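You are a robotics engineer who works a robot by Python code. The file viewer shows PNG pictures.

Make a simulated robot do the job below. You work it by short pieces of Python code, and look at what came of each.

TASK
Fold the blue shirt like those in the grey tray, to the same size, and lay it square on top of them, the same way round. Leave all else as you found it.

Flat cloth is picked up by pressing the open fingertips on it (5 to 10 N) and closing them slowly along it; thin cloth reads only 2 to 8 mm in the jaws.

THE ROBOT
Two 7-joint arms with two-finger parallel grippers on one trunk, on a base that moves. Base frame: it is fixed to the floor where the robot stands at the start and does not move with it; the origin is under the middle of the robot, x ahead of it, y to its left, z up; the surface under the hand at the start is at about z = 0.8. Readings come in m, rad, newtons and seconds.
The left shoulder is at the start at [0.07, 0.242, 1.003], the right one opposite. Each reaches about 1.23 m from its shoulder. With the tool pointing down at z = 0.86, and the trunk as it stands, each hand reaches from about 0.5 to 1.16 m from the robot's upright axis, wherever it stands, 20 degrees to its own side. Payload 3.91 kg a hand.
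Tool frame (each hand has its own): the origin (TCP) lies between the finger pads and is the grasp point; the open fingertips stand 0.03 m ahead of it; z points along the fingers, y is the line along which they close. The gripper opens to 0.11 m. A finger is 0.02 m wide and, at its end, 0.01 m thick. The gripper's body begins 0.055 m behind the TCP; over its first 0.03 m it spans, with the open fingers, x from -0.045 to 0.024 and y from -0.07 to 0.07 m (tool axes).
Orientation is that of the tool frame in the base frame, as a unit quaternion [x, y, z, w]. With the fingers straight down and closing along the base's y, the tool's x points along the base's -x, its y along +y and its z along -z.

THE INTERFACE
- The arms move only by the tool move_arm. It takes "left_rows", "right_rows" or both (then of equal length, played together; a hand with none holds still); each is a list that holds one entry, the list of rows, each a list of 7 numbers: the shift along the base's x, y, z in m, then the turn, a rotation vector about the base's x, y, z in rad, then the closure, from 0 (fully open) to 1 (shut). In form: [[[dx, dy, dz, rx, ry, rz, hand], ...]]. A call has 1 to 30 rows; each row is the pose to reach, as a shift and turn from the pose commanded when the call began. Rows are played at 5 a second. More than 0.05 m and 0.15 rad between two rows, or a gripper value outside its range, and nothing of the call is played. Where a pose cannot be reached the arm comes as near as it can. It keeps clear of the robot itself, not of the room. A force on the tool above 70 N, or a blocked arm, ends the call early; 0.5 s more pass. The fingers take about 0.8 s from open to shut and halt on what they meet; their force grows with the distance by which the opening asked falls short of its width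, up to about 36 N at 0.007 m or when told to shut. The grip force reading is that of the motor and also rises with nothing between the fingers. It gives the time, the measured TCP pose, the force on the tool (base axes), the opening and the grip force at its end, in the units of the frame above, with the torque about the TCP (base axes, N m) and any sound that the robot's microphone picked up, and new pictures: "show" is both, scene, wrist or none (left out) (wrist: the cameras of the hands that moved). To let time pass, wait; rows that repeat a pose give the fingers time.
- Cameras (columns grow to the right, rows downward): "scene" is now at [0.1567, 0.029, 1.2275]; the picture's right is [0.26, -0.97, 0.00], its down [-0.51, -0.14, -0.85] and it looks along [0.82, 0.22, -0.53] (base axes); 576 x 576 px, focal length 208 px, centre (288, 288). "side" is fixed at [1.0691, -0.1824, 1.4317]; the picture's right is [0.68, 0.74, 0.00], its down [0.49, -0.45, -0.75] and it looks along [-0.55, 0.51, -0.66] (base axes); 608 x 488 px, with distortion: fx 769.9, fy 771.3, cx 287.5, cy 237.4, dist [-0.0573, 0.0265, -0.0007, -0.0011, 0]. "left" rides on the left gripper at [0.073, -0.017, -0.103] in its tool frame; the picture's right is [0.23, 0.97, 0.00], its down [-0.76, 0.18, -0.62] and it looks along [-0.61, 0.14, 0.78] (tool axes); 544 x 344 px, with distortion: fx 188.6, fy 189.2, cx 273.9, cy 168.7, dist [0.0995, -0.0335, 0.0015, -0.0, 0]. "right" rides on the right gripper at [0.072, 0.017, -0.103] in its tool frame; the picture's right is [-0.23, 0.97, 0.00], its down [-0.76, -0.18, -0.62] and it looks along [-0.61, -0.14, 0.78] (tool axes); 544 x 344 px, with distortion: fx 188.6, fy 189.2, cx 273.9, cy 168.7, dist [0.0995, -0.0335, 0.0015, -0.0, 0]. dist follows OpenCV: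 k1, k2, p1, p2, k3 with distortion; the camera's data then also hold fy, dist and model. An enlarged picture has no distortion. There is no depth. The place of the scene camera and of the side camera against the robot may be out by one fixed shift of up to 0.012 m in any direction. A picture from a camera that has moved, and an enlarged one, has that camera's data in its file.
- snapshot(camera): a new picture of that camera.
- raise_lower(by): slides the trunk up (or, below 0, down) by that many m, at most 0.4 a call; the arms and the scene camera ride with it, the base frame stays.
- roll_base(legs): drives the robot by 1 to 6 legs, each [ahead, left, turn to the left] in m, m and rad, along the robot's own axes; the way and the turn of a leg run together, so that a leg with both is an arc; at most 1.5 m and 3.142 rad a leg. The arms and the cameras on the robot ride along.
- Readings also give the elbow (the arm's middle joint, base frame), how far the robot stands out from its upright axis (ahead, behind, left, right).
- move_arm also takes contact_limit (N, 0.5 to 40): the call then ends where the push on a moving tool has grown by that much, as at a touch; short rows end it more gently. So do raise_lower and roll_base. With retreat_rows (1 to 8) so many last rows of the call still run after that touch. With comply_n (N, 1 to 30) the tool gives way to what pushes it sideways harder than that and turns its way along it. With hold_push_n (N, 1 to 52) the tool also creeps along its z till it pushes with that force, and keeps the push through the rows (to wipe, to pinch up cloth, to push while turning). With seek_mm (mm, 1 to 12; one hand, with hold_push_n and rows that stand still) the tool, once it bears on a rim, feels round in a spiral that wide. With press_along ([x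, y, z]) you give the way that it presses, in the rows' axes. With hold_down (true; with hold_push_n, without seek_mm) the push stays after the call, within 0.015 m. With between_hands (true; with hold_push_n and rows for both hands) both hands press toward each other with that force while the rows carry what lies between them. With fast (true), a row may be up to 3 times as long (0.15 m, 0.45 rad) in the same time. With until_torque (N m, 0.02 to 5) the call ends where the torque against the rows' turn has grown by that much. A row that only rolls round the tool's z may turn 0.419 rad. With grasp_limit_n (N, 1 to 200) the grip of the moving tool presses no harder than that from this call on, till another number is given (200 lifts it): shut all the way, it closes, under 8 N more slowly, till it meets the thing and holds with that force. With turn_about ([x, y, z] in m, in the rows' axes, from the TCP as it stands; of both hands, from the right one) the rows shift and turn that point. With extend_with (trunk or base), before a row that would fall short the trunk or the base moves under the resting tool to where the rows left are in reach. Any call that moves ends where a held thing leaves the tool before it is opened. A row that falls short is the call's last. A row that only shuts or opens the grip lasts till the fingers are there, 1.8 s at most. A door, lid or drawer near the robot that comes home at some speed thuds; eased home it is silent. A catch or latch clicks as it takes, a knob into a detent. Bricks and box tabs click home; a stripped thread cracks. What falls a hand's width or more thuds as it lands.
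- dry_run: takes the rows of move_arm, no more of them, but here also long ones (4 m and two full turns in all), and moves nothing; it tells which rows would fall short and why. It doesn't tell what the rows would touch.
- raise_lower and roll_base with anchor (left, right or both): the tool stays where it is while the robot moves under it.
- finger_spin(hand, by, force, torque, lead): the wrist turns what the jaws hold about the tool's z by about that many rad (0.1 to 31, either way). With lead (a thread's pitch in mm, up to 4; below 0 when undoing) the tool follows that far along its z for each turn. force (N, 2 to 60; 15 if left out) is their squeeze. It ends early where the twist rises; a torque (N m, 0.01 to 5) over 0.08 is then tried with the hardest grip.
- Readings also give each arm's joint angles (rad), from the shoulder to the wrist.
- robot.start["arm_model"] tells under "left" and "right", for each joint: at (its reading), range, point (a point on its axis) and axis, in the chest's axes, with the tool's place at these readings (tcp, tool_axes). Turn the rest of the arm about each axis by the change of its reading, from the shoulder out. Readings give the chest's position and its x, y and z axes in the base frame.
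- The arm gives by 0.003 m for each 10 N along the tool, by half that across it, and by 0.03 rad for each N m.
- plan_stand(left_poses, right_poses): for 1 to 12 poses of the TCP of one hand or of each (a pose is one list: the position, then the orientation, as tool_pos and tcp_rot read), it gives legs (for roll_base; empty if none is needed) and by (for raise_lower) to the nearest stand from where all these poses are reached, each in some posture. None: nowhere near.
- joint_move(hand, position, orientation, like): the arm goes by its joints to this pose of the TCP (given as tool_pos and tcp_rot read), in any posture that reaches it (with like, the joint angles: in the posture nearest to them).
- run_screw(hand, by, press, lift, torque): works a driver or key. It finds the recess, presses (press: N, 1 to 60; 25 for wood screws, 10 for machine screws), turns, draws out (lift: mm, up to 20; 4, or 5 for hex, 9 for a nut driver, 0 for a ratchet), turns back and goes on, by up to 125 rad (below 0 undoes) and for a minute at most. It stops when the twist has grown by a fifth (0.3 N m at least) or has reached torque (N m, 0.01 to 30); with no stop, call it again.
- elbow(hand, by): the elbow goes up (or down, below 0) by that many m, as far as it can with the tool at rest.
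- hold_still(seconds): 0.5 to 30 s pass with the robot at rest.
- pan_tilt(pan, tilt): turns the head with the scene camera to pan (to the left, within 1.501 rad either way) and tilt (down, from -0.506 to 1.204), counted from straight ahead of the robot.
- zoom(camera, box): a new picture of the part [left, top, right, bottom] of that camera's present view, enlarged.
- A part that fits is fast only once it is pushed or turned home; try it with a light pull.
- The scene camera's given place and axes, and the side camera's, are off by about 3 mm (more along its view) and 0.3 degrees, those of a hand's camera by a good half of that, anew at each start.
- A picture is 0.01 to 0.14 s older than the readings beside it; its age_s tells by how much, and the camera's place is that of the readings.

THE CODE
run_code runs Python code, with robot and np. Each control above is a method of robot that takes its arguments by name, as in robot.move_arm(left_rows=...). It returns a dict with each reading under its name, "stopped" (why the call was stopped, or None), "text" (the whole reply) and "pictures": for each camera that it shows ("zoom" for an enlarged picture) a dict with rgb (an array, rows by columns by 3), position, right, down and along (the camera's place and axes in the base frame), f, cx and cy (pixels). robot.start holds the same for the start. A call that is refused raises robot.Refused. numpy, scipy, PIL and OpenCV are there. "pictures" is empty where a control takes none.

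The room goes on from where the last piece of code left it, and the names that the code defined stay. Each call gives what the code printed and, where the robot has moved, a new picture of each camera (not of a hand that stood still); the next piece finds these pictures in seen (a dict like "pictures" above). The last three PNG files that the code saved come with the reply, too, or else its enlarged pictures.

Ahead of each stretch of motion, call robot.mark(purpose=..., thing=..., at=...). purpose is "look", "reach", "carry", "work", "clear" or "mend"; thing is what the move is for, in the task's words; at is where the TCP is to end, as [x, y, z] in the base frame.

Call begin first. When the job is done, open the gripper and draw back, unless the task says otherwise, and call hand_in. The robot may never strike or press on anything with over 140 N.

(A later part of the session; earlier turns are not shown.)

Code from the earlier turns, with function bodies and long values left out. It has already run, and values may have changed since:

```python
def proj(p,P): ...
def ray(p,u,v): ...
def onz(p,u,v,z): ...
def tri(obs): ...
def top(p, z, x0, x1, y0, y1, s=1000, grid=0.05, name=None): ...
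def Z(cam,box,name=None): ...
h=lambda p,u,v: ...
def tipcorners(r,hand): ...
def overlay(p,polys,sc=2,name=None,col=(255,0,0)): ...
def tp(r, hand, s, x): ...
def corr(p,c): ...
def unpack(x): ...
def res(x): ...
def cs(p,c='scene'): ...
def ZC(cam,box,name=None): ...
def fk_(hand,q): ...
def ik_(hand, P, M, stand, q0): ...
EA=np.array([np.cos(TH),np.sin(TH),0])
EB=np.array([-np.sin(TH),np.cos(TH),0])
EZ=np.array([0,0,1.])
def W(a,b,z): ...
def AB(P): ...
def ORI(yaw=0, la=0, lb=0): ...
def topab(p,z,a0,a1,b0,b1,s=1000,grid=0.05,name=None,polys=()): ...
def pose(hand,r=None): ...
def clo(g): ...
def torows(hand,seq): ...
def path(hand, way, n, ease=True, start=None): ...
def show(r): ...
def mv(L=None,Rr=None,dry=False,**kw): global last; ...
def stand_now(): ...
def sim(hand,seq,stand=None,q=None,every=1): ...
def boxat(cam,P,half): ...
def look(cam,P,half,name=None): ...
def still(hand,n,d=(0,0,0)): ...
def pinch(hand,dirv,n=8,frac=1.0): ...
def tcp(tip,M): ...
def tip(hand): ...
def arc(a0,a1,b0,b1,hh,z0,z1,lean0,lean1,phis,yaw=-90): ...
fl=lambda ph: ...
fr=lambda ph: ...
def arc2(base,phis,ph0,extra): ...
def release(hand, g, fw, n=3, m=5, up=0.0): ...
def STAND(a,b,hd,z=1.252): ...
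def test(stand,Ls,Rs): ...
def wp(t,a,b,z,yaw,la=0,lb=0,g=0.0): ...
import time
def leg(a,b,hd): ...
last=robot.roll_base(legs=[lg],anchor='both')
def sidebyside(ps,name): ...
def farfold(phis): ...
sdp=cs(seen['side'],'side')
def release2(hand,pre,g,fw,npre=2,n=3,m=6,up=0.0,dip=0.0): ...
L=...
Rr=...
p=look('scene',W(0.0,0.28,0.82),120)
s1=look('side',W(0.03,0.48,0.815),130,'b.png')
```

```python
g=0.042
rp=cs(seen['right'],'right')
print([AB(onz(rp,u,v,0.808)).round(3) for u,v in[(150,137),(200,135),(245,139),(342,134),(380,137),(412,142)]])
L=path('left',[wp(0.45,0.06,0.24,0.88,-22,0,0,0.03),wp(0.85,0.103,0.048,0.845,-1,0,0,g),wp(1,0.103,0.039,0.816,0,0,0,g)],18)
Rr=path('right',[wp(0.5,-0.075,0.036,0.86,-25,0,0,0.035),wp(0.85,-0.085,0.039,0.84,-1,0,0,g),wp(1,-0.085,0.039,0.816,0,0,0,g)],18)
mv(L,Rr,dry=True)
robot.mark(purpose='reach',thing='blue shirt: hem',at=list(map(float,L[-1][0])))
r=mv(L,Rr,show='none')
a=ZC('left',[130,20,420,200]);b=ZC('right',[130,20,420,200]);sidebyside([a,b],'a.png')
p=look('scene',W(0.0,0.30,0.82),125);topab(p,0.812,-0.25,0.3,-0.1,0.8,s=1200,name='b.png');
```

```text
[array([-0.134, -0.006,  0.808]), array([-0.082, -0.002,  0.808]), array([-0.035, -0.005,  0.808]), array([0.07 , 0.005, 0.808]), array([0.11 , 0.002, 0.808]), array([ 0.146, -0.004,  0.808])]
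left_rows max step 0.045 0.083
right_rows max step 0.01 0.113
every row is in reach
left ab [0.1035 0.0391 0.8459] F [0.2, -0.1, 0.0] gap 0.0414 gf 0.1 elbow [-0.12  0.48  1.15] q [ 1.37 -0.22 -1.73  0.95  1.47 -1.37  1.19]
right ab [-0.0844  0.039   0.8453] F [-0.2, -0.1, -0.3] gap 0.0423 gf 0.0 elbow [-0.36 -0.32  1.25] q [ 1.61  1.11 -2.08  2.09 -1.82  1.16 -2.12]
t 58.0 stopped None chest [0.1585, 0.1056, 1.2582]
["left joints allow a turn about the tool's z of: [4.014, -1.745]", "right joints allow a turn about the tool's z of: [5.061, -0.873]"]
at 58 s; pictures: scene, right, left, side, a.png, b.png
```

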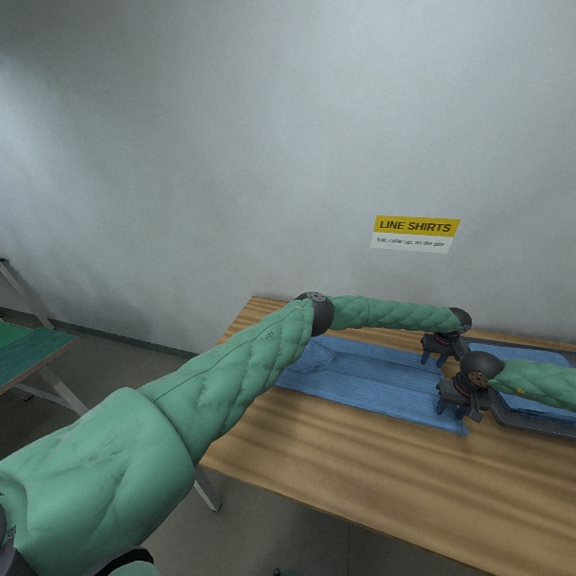

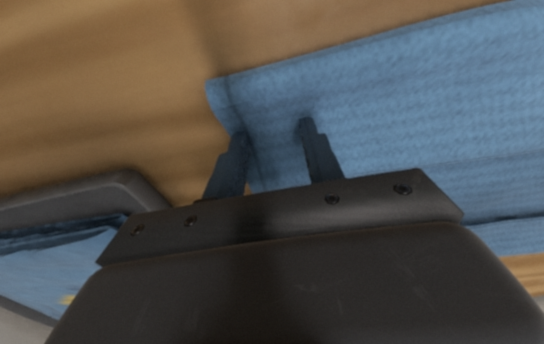

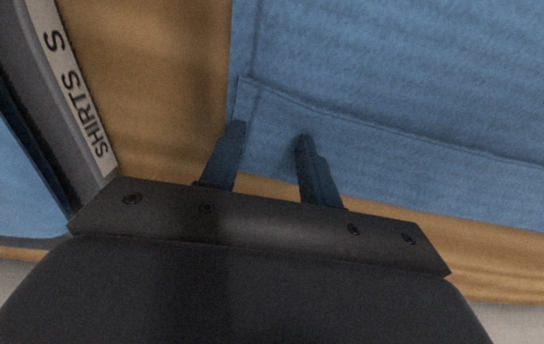

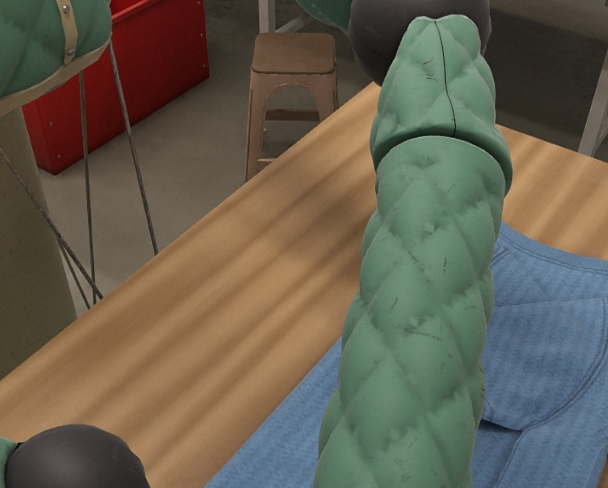

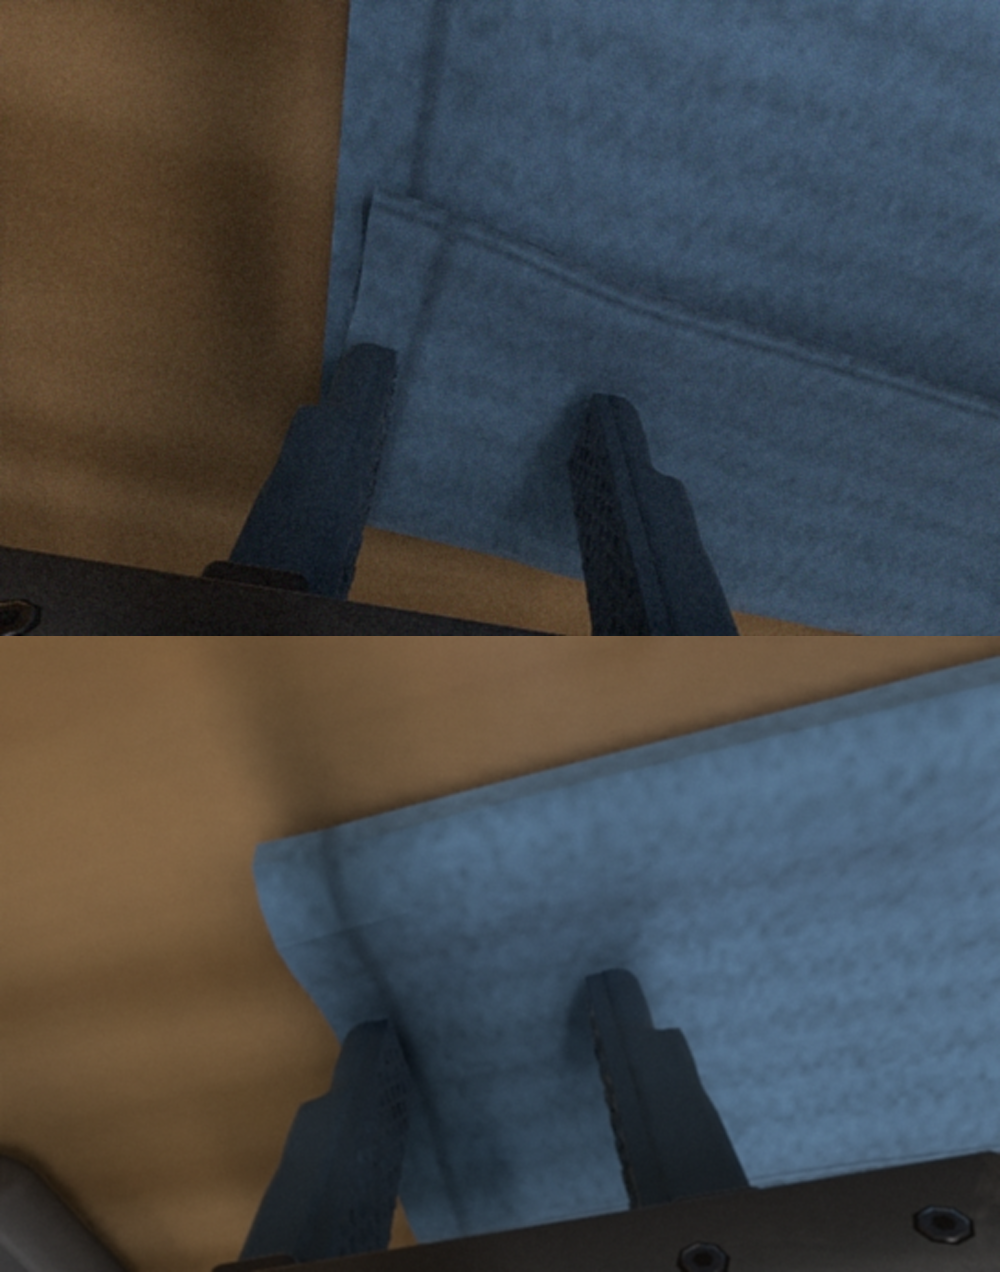

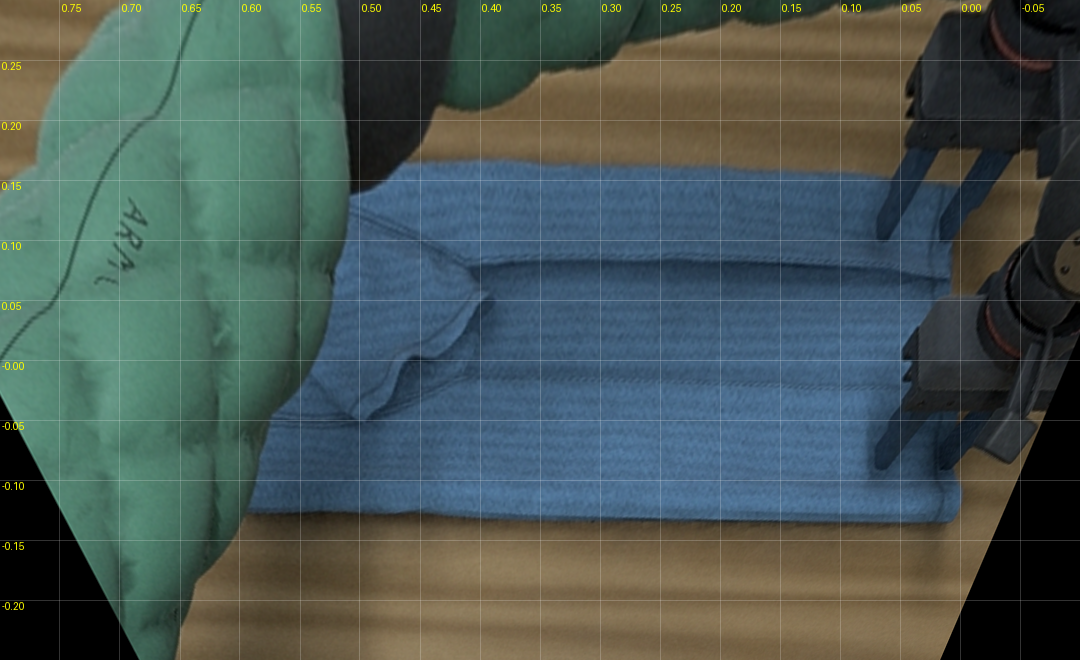

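```python
robot.mark(purpose='work',thing='blue shirt: pinch the hem',at=list(map(float,W(0.103,0.057,0.834))))
r=mv(still('left',5,-EZ*0.005),still('right',5,-EZ*0.005),hold_push_n=8,show='none')
if min(r['left_ft_force'][2],r['right_ft_force'][2])>4:
    r=mv(pinch('left',EB,7),pinch('right',EB,7),hold_push_n=8,show='none')
a=ZC('left',[130,20,420,200]);b=ZC('right',[130,20,420,200]);sidebyside([a,b],'a.png')
p=look('scene',W(0.0,0.05,0.82),60,'b.png')
```

```text
left ab [0.1037 0.0392 0.8345] F [0.6, -1.3, 9.2] gap 0.0414 gf 0.2 elbow [-0.13  0.48  1.14] q [ 1.35 -0.22 -1.73  0.92  1.46 -1.36  1.18]
right ab [-0.0842  0.0392  0.8347] F [0.0, -0.5, 9.1] gap 0.0412 gf 0.1 elbow [-0.36 -0.32  1.25] q [ 1.59  1.1  -2.08  2.07 -1.83  1.14 -2.12]
t 59.4 stopped None chest [0.1565, 0.1061, 1.2584]
["left joints allow a turn about the tool's z of: [4.014, -1.745]", "right joints allow a turn about the tool's z of: [5.061, -0.873]"]
left ab [0.1037 0.0562 0.8348] F [0.0, -2.2, 7.4] gap 0.0088 gf 15.8 elbow [-0.12  0.5   1.14] q [ 1.35 -0.18 -1.72  0.98  1.44 -1.36  1.18]
right ab [-0.0841  0.0565  0.8345] F [-0.1, -3.1, 8.3] gap 0.0056 gf 5.5 elbow [-0.35 -0.31  1.25] q [ 1.59  1.08 -2.07  2.08 -1.83  1.15 -2.08]
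t 65.9 stopped None chest [0.1569, 0.1059, 1.2583]
["left joints allow a turn about the tool's z of: [4.014, -1.745]", "right joints allow a turn about the tool's z of: [5.061, -0.873]"]
at 66 s; pictures: scene, right, left, side, a.png, b.png
```

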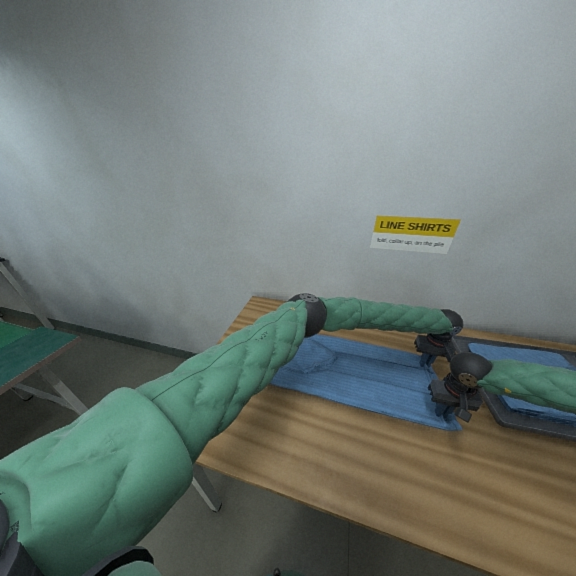

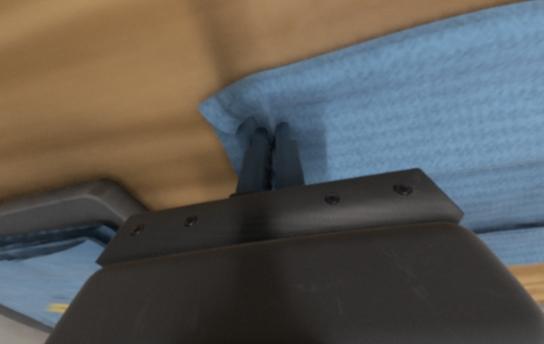

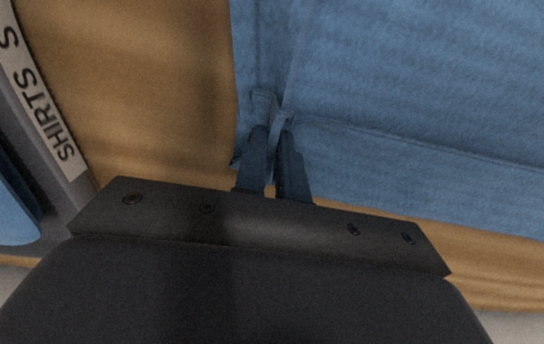

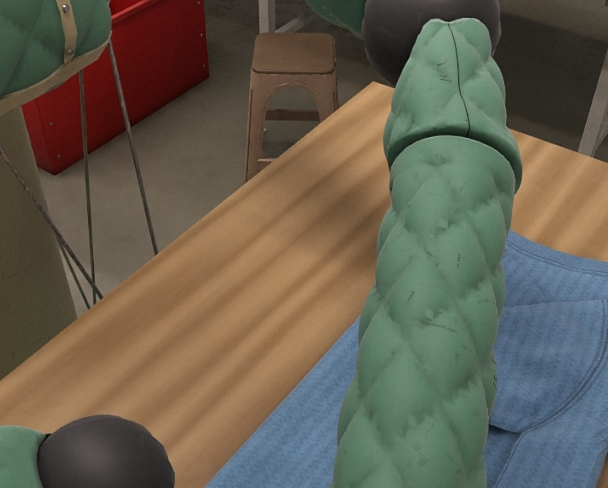

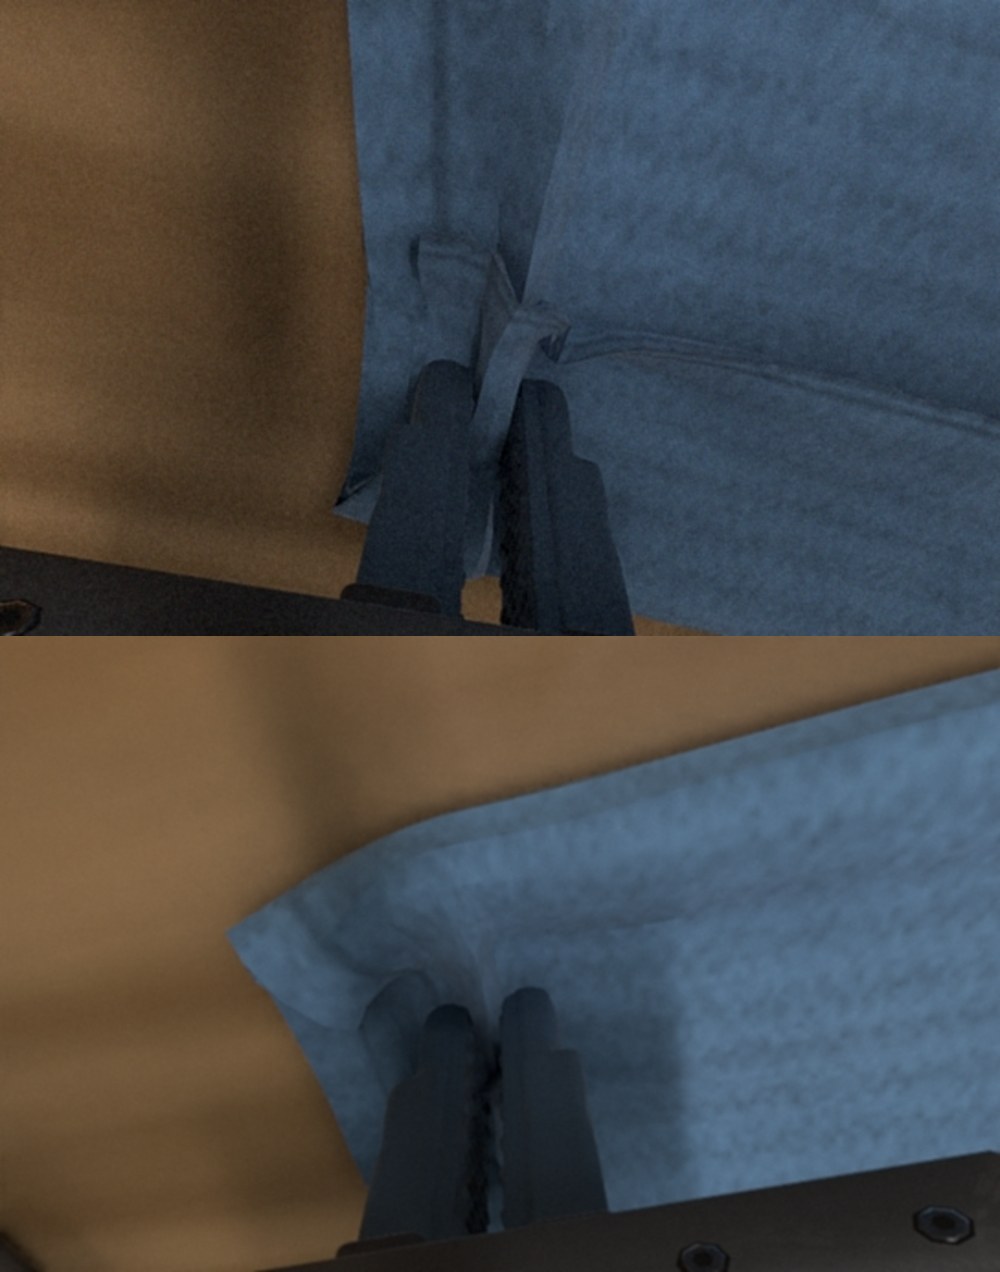

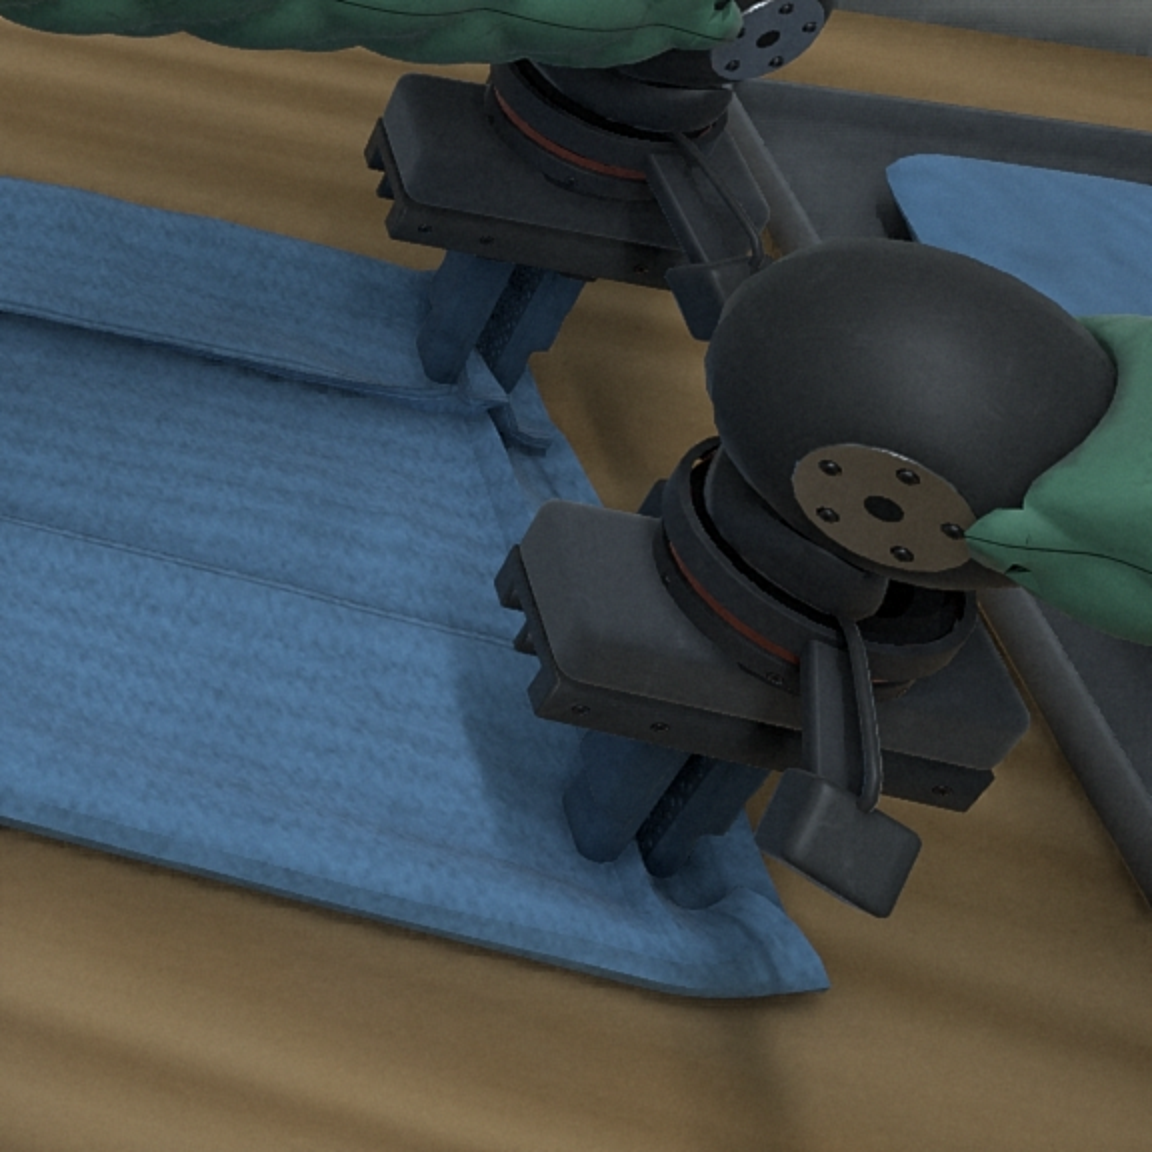

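```python
print(last['text'][-700:])
def hemarc(phis,b0=0.0563,b1=0.609,hh=0.20,z0=0.805,z1=0.83,lean=30):
    L=[];Rr=[]
    for ph in phis:
        s=(1-np.cos(ph))/2;u=ph/np.pi;M=ORI(0,0,lean*u)
        for lst,a in((L,0.1037),(Rr,-0.0841)):
            lst.append((tcp(W(a,b0+(b1-b0)*s,z0+(z1-z0)*u+hh*np.sin(ph)),M),M,1.0))
    return L,Rr
L,Rr=hemarc([0.01,0.04,0.12,0.24])
robot.mark(purpose='work',thing='blue shirt: fold the hem up to the shoulders',at=list(map(float,hemarc([np.pi])[0][0][0])))
r=mv(L,Rr,show='none')
a=ZC('left',[130,20,420,200]);b=ZC('right',[130,20,420,200]);sidebyside([a,b],'a.png')
p=look('scene',W(0.0,0.05,0.84),60,'b.png')
```

```text
04, 0.001]
right_ft_force: [-0.1, -3.1, 8.3]
right_mean force: [0.18, -3.04, 7.96]
right_wrist_torque: [-0.07, -0.03, 0.01]
right_finger_gap: 0.0056
right_finger_force: 5.5
right_joint angles: [1.587, 1.075, -2.07, 2.079, -1.833, 1.154, -2.08]
right_elbow: [0.635, -0.507, 1.246]
left joints allow a turn about the tool's z of: [4.014, -1.745]
right joints allow a turn about the tool's z of: [5.061, -0.873]
trunk travel left (down, up): [-0.703, 0.237]
robot x, y, heading: [0.1416, 0.1096, 0.205]
stands out: [0.86, 0.27, 0.32, 0.8]
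chest position: [0.1569, 0.1059, 1.2583]
chest axes: [[0.9794, 0.2019, -0.0087], [-0.2018, 0.9794, 0.0051], [0.0095, -0.0032, 0.9999]]
head pan, tilt: [0.26, 0.548]
left ab [0.1035 0.0669 0.8812] F [-0.2, -0.4, 0.1] gap 0.0086 gf 15.1 elbow [-0.11  0.53  1.16] q [ 1.39 -0.13 -1.67  1.07  1.45 -1.39  1.22]
right ab [-0.0847  0.0665  0.8815] F [0.0, 0.0, -0.4] gap 0.0055 gf 4.7 elbow [-0.35 -0.31  1.26] q [ 1.64  1.08 -2.04  2.13 -1.79  1.24 -2.06]
t 67.9 stopped None chest [0.1585, 0.1065, 1.2582]
["left joints allow a turn about the tool's z of: [4.189, -1.745]", "right joints allow a turn about the tool's z of: [5.061, -0.873]"]
at 69 s; pictures: scene, right, left, side, a.png, b.png
```

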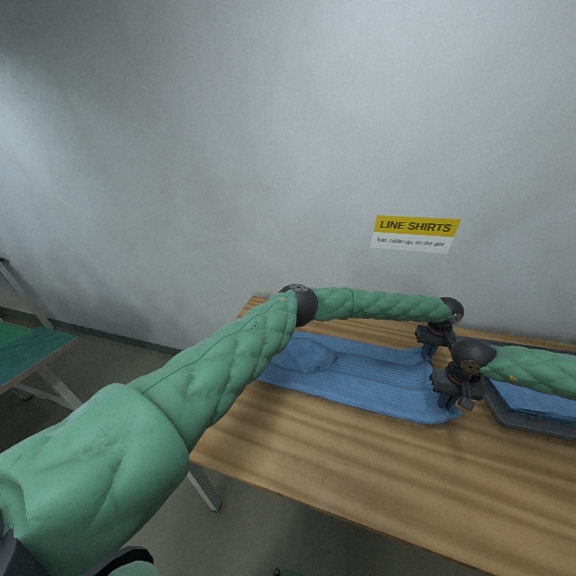

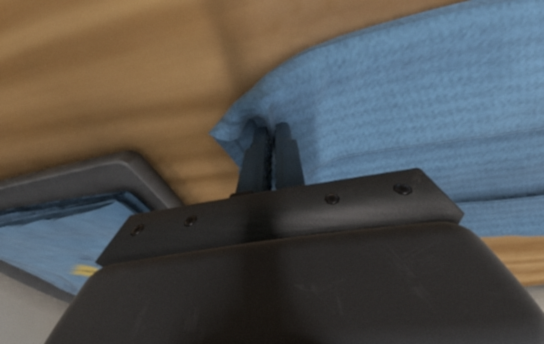

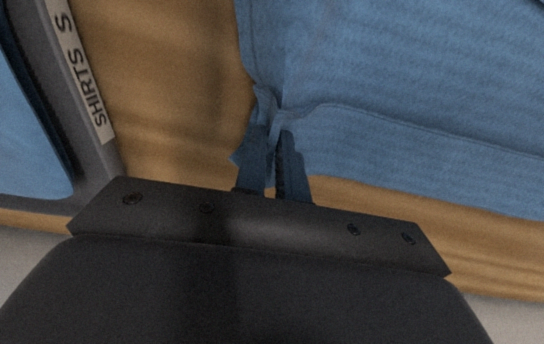

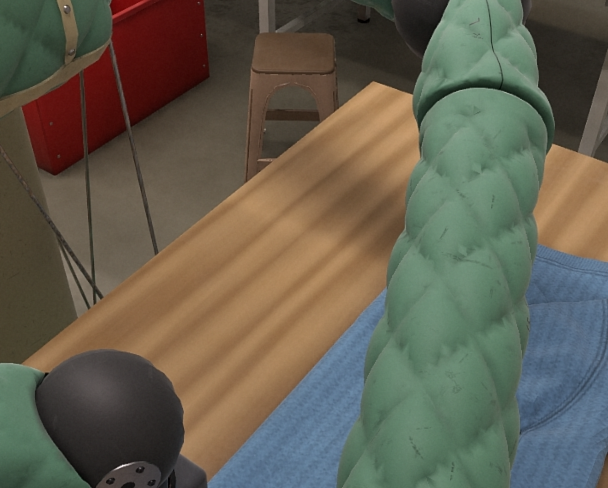

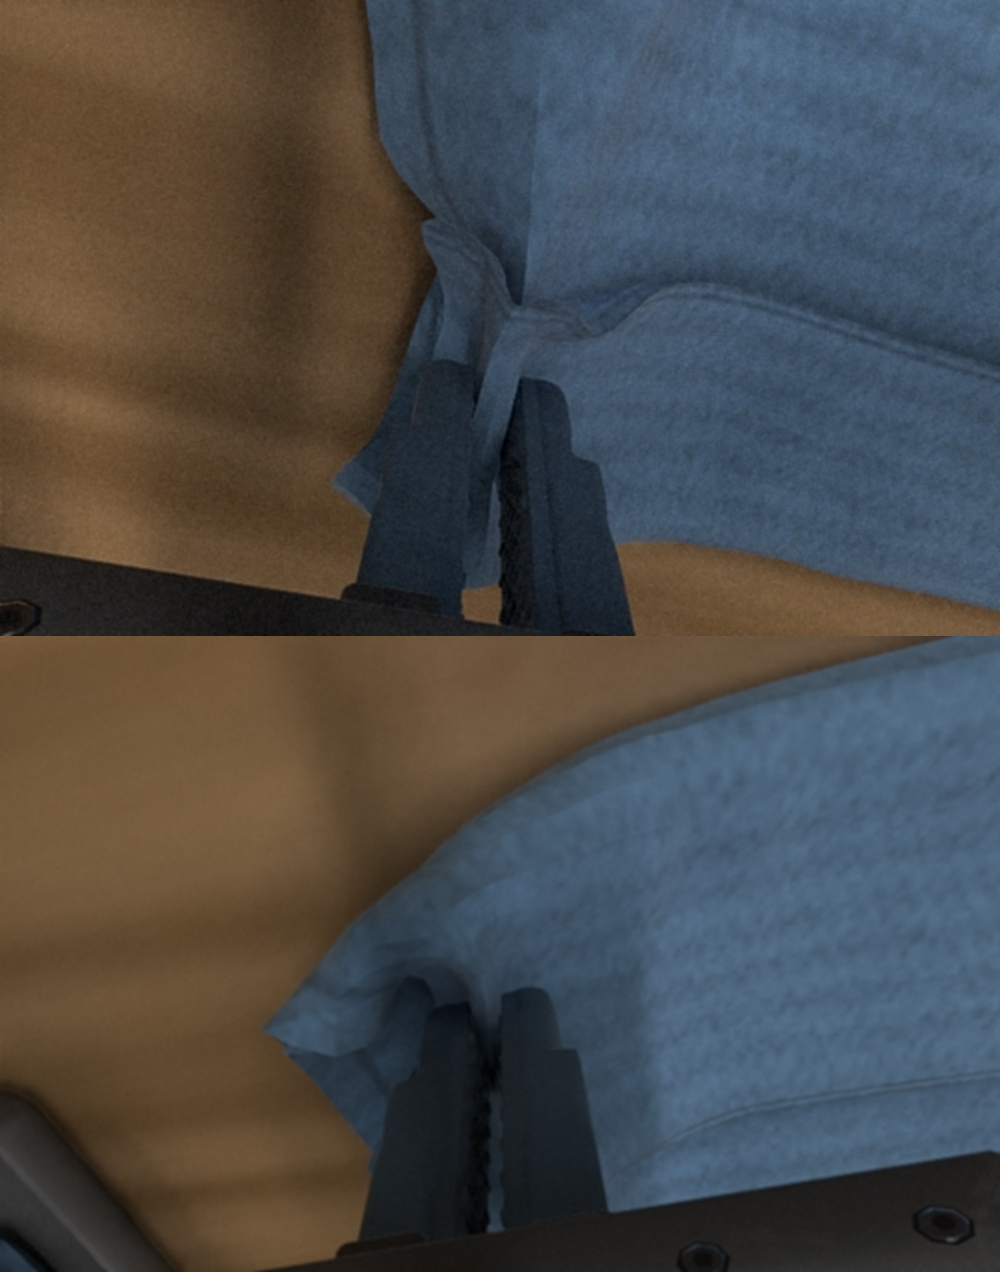

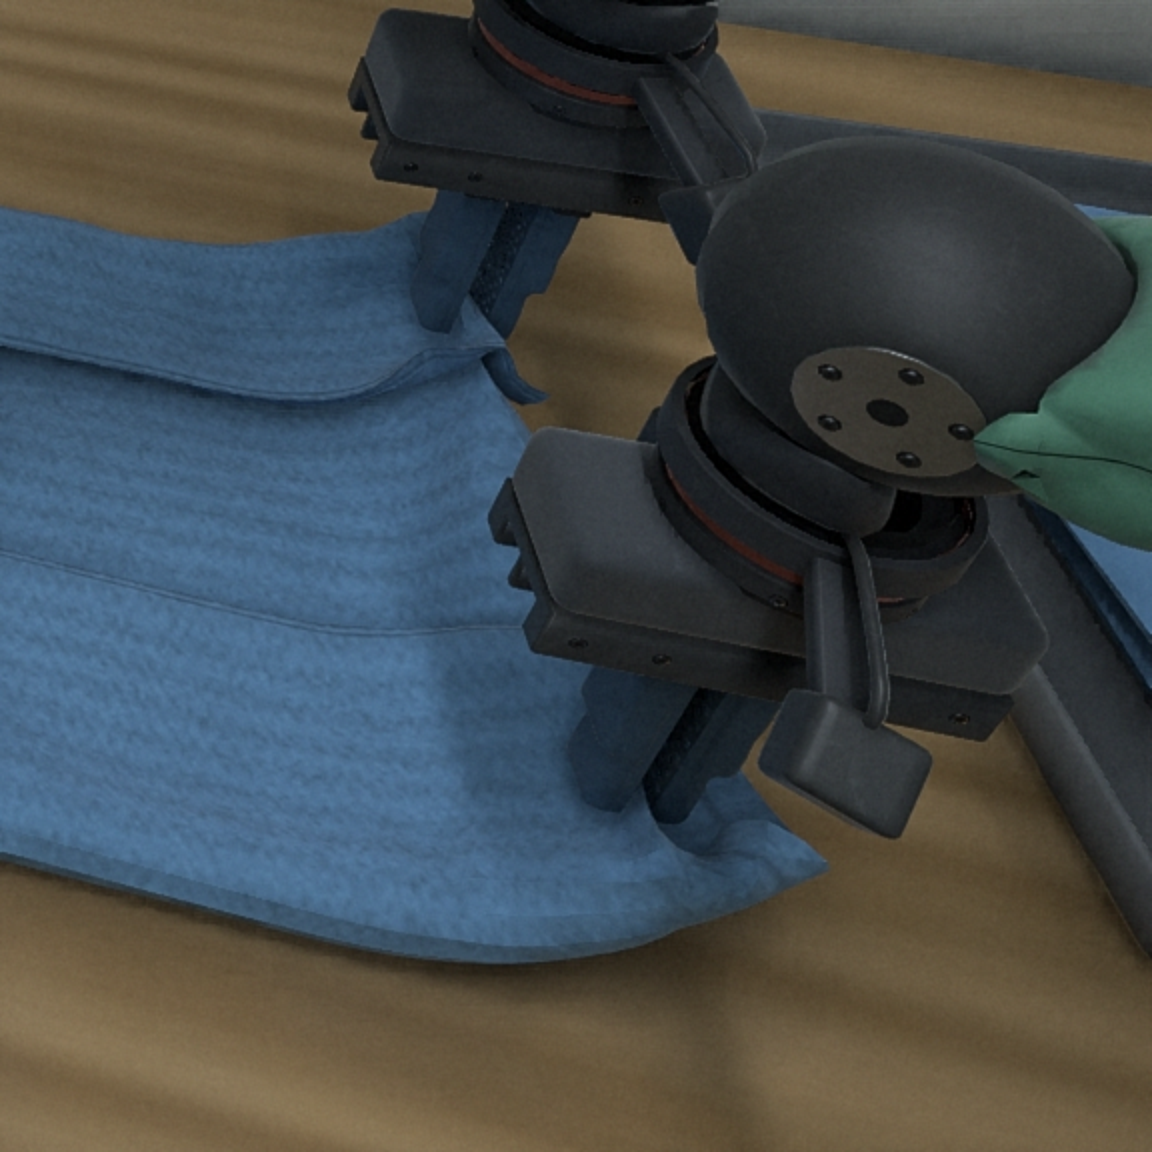

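```python
L,Rr=hemarc(np.linspace(0.24,np.pi,27)[1:],b1=0.603,z1=0.832)
mv(L,Rr,dry=True)
r=mv(L,Rr,show='none')
p=look('scene',W(0.0,0.50,0.82),80,'b.png');topab(p,0.815,-0.22,0.25,0.25,0.8,s=1600,name='a.png');s1=look('side',W(0.0,0.52,0.815),200,'c.png')
```

```text
left_rows max step 0.031 0.029
right_rows max step 0.031 0.025
every row is in reach
left ab [0.1037 0.6173 0.8576] F [0.2, 0.0, 0.5] gap 0.0081 gf 13.1 elbow [-0.28  1.03  1.12] q [ 1.18  0.88 -1.44  1.64  1.72 -1.06  0.63]
right ab [-0.0832  0.6176  0.8575] F [-0.2, 0.1, -0.2] gap 0.0054 gf 5.1 elbow [-0.1   0.26  1.25] q [ 1.57 -0.14 -2.02  1.51 -1.52  1.64 -1.5 ]
t 75.1 stopped None chest [0.1567, 0.1182, 1.2583]
["left joints allow a turn about the tool's z of: [3.491, -2.443]", "right joints allow a turn about the tool's z of: [4.538, -1.396]"]
at 75 s; pictures: scene, right, left, side, b.png, a.png, c.png
```

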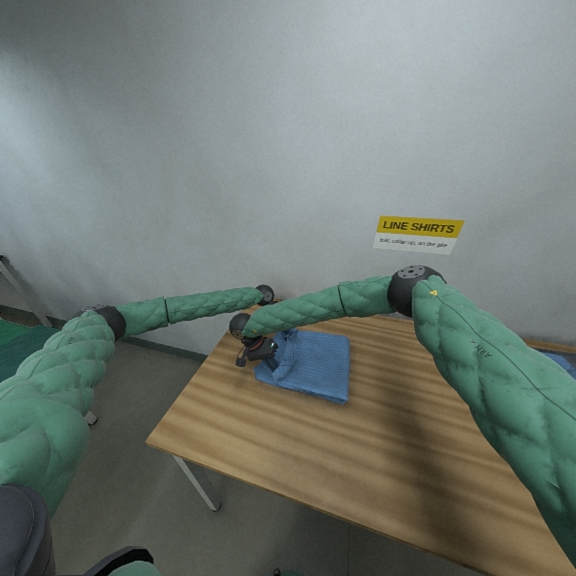

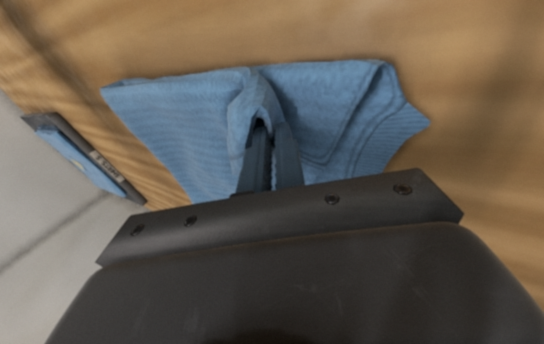

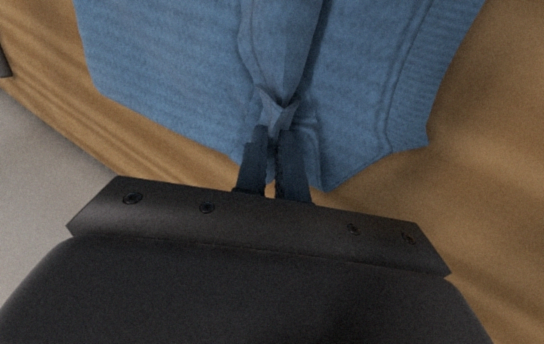

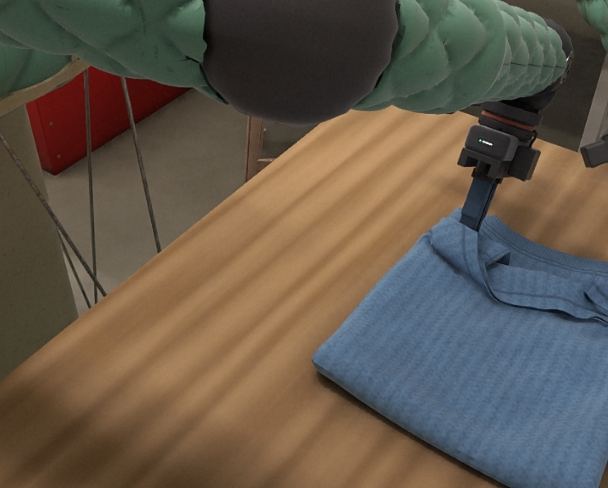

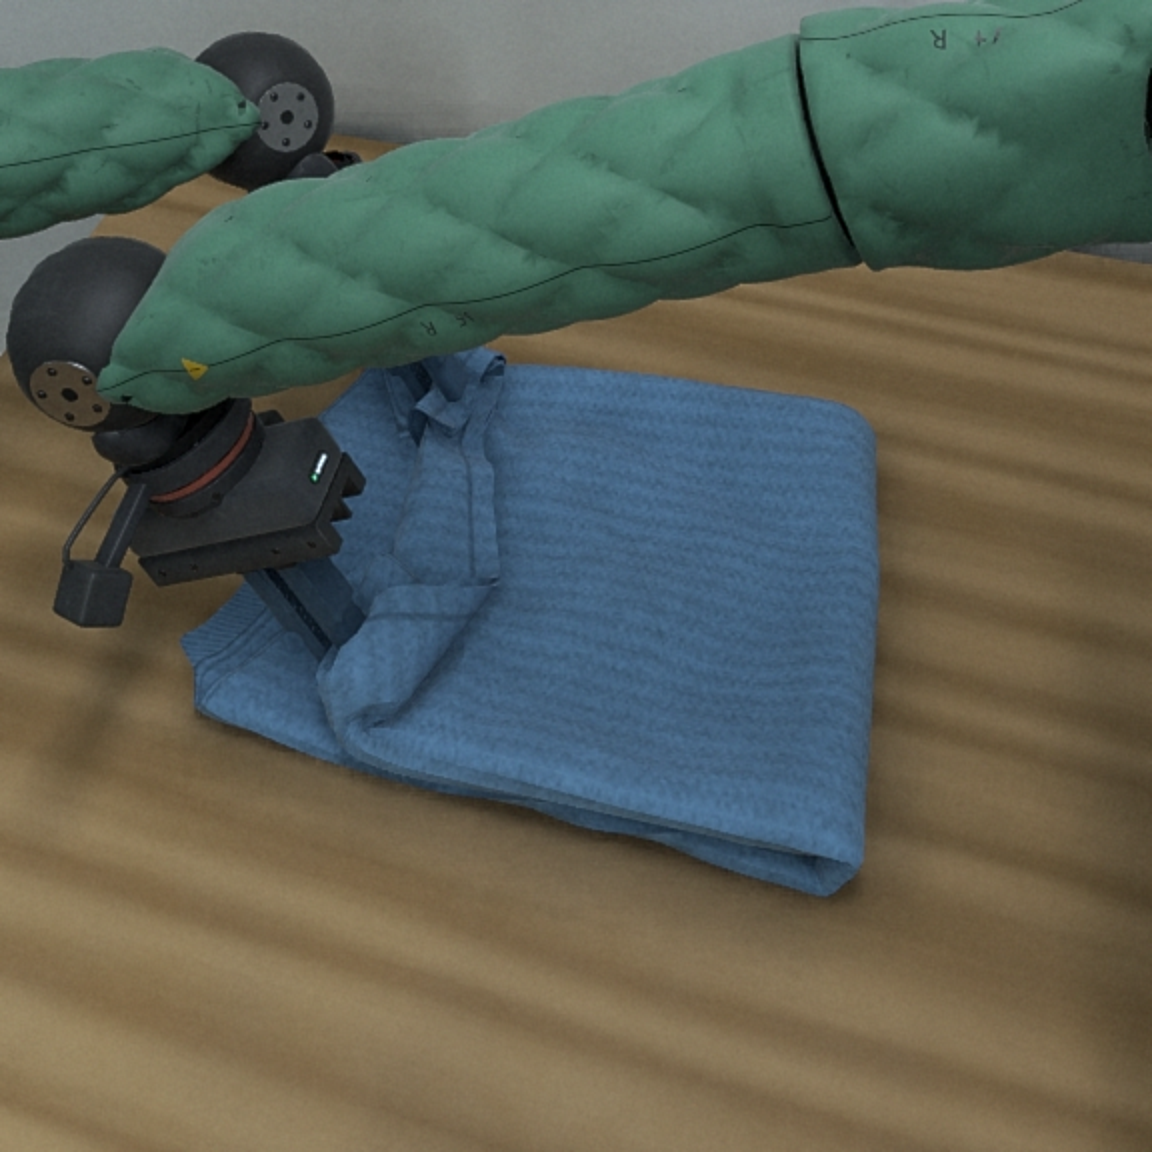

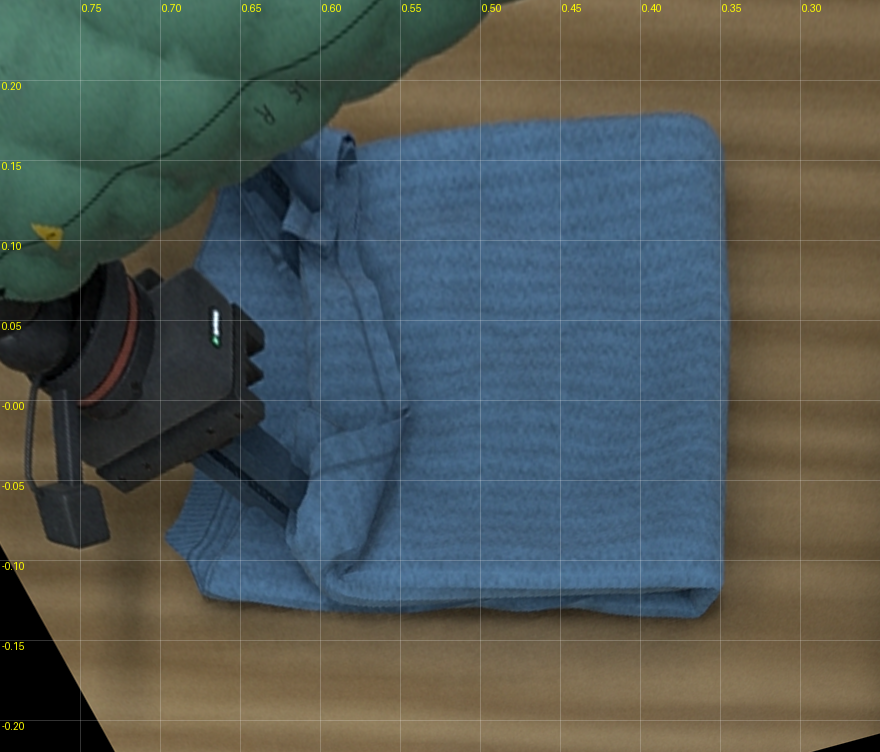

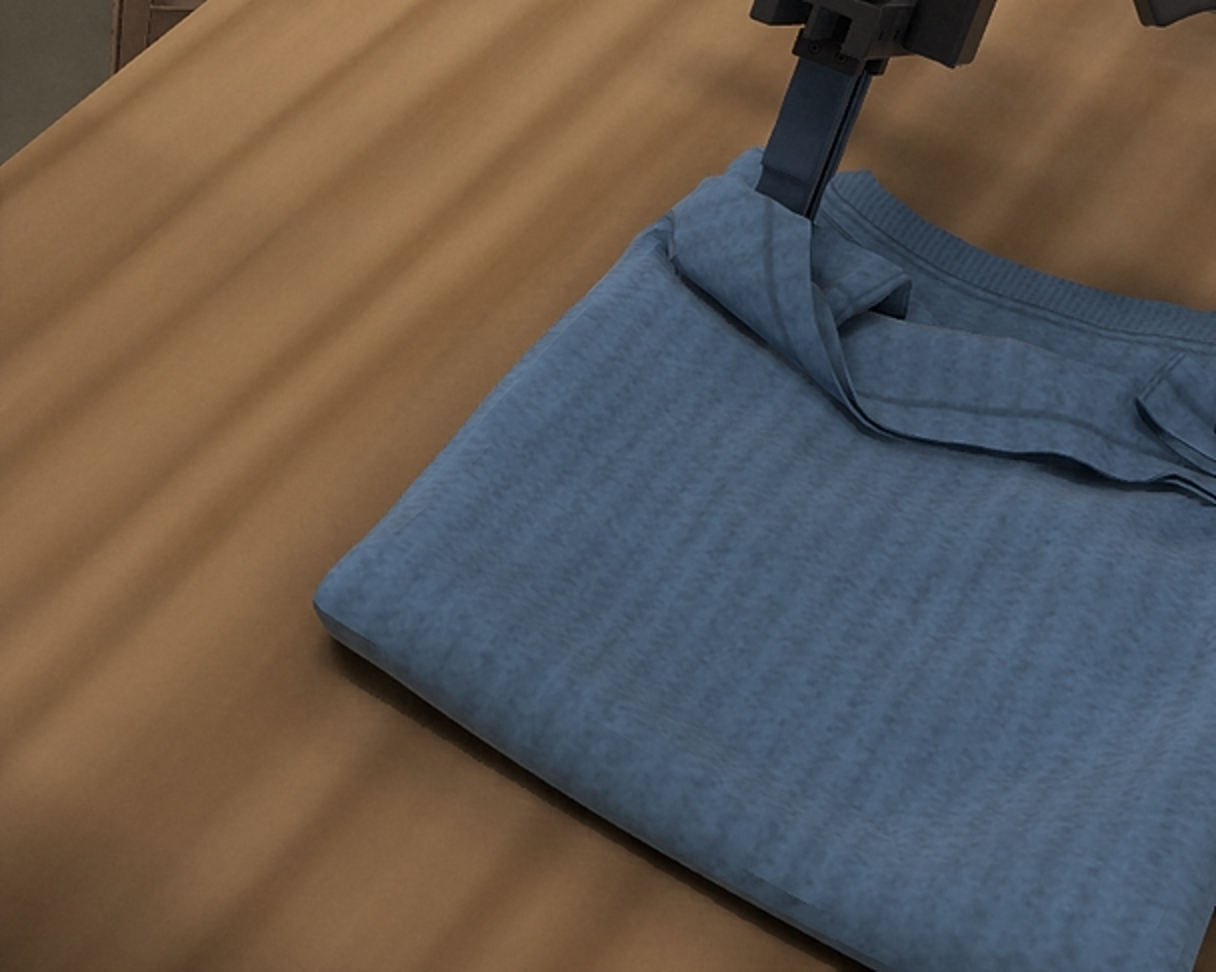

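```python
for k,o in {'hem mid':[h(p,497,583),h(s1,868,425)],'near corner top':[h(p,860,858),h(s1,314,600)],'collar':[h(p,182,638),h(s1,866,170)],'near dimple':[h(p,385,718),h(s1,673,255)]}.items():
    X,e=tri(o);print(k,AB(X),e)
def S_(a,g1):
    return [wp(0.12,a,0.606,0.835,0,0,29,0.022),wp(0.27,a,0.612,0.875,0,0,20,0.022),wp(0.45,a*0.9+0.001,0.532,0.868,0,0,3,0.006),wp(0.56,g1,0.528,0.8285,0,0,0,0.004),wp(0.72,g1,0.60,0.8205,0,0,0,0.004),wp(0.89,g1,0.678,0.8165,0,0,0,0.004),wp(1,g1,0.70,0.86,0,0,0,0.008)]
L=path('left',S_(0.1037,0.10),30,ease=False,start=(*pose('left'),clo(0.008)));Rr=path('right',S_(-0.0835,-0.075),30,ease=False,start=(*pose('right'),clo(0.0055)))
mv(L,Rr,dry=True)
```

```text
hem mid [-0.0125  0.5431  0.8196] [array([0.2, 0.3]), array([ 0.4, -0.3])]
near corner top [-0.1256  0.3495  0.8312] [array([1.8, 2.2]), array([ 3. , -1.3])]
collar [-0.0796  0.6989  0.8045] [array([0.6, 1.2]), array([ 1.3, -0.9])]
near dimple [-0.1113  0.5764  0.828 ] [array([0.3, 0.6]), array([ 0.6, -0.4])]
left_rows max step 0.024 0.066
right_rows max step 0.023 0.066
every row is in reach
at 75 s; pictures: scene, side
```

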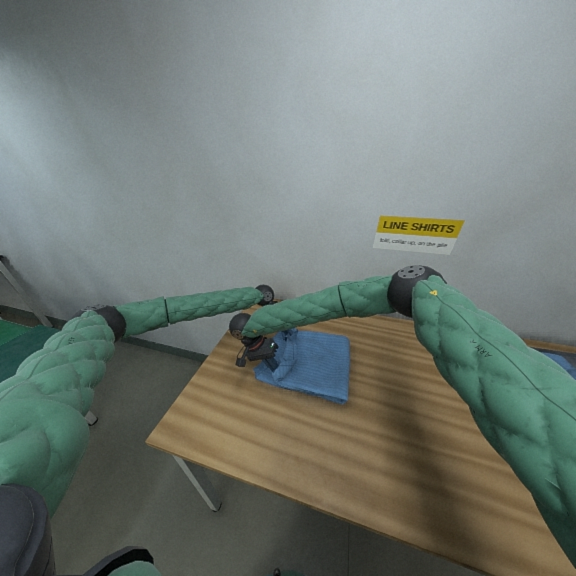

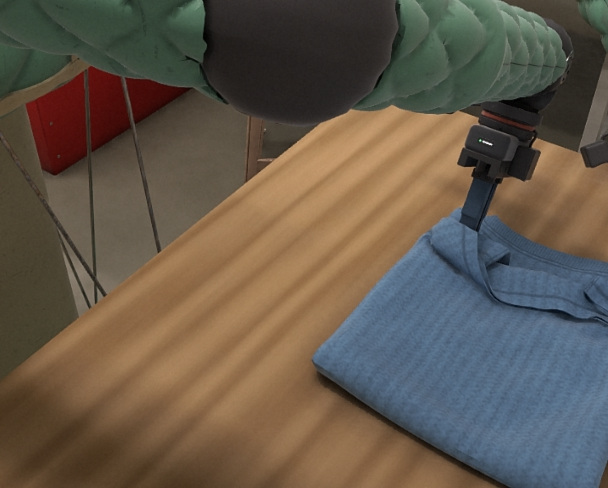

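```python
def S1(a,a2):
    return [wp(0.25,a,0.606,0.834,0,0,29,0.024),wp(0.6,a,0.622,0.878,0,0,20,0.024),wp(1,a2,0.56,0.885,0,0,5,0.012)]
L=path('left',S1(0.1037,0.105),13,ease=False,start=(*pose('left'),clo(0.008)));Rr=path('right',S1(-0.0835,-0.075),13,ease=False,start=(*pose('right'),clo(0.0055)))
robot.mark(purpose='clear',thing='blue shirt',at=list(map(float,L[-1][0])))
r=mv(L,Rr,show='none')
p=look('scene',W(0.0,0.55,0.82),60,'b.png');s1=look('side',W(0.0,0.58,0.815),150,'c.png');topab(s1,0.822,-0.18,0.18,0.45,0.75,s=2500,name='a.png');
```

```text
left ab [0.1051 0.5628 0.9148] F [0.5, -0.4, 0.6] gap 0.0121 gf 0.1 elbow [-0.21  0.97  1.18] q [ 1.37  0.73 -1.57  1.7   1.45 -1.38  0.97]
right ab [-0.0751  0.5628  0.9153] F [-0.3, 0.0, -0.4] gap 0.0124 gf 0.0 elbow [-0.09  0.1   1.26] q [ 1.6   0.16 -1.88  1.79 -1.61  1.35 -1.51]
t 78.3 stopped None chest [0.1583, 0.1142, 1.2578]
["left joints allow a turn about the tool's z of: [3.84, -2.094]", "right joints allow a turn about the tool's z of: [4.538, -1.396]"]
at 78 s; pictures: scene, right, left, side, b.png, c.png, a.png
```

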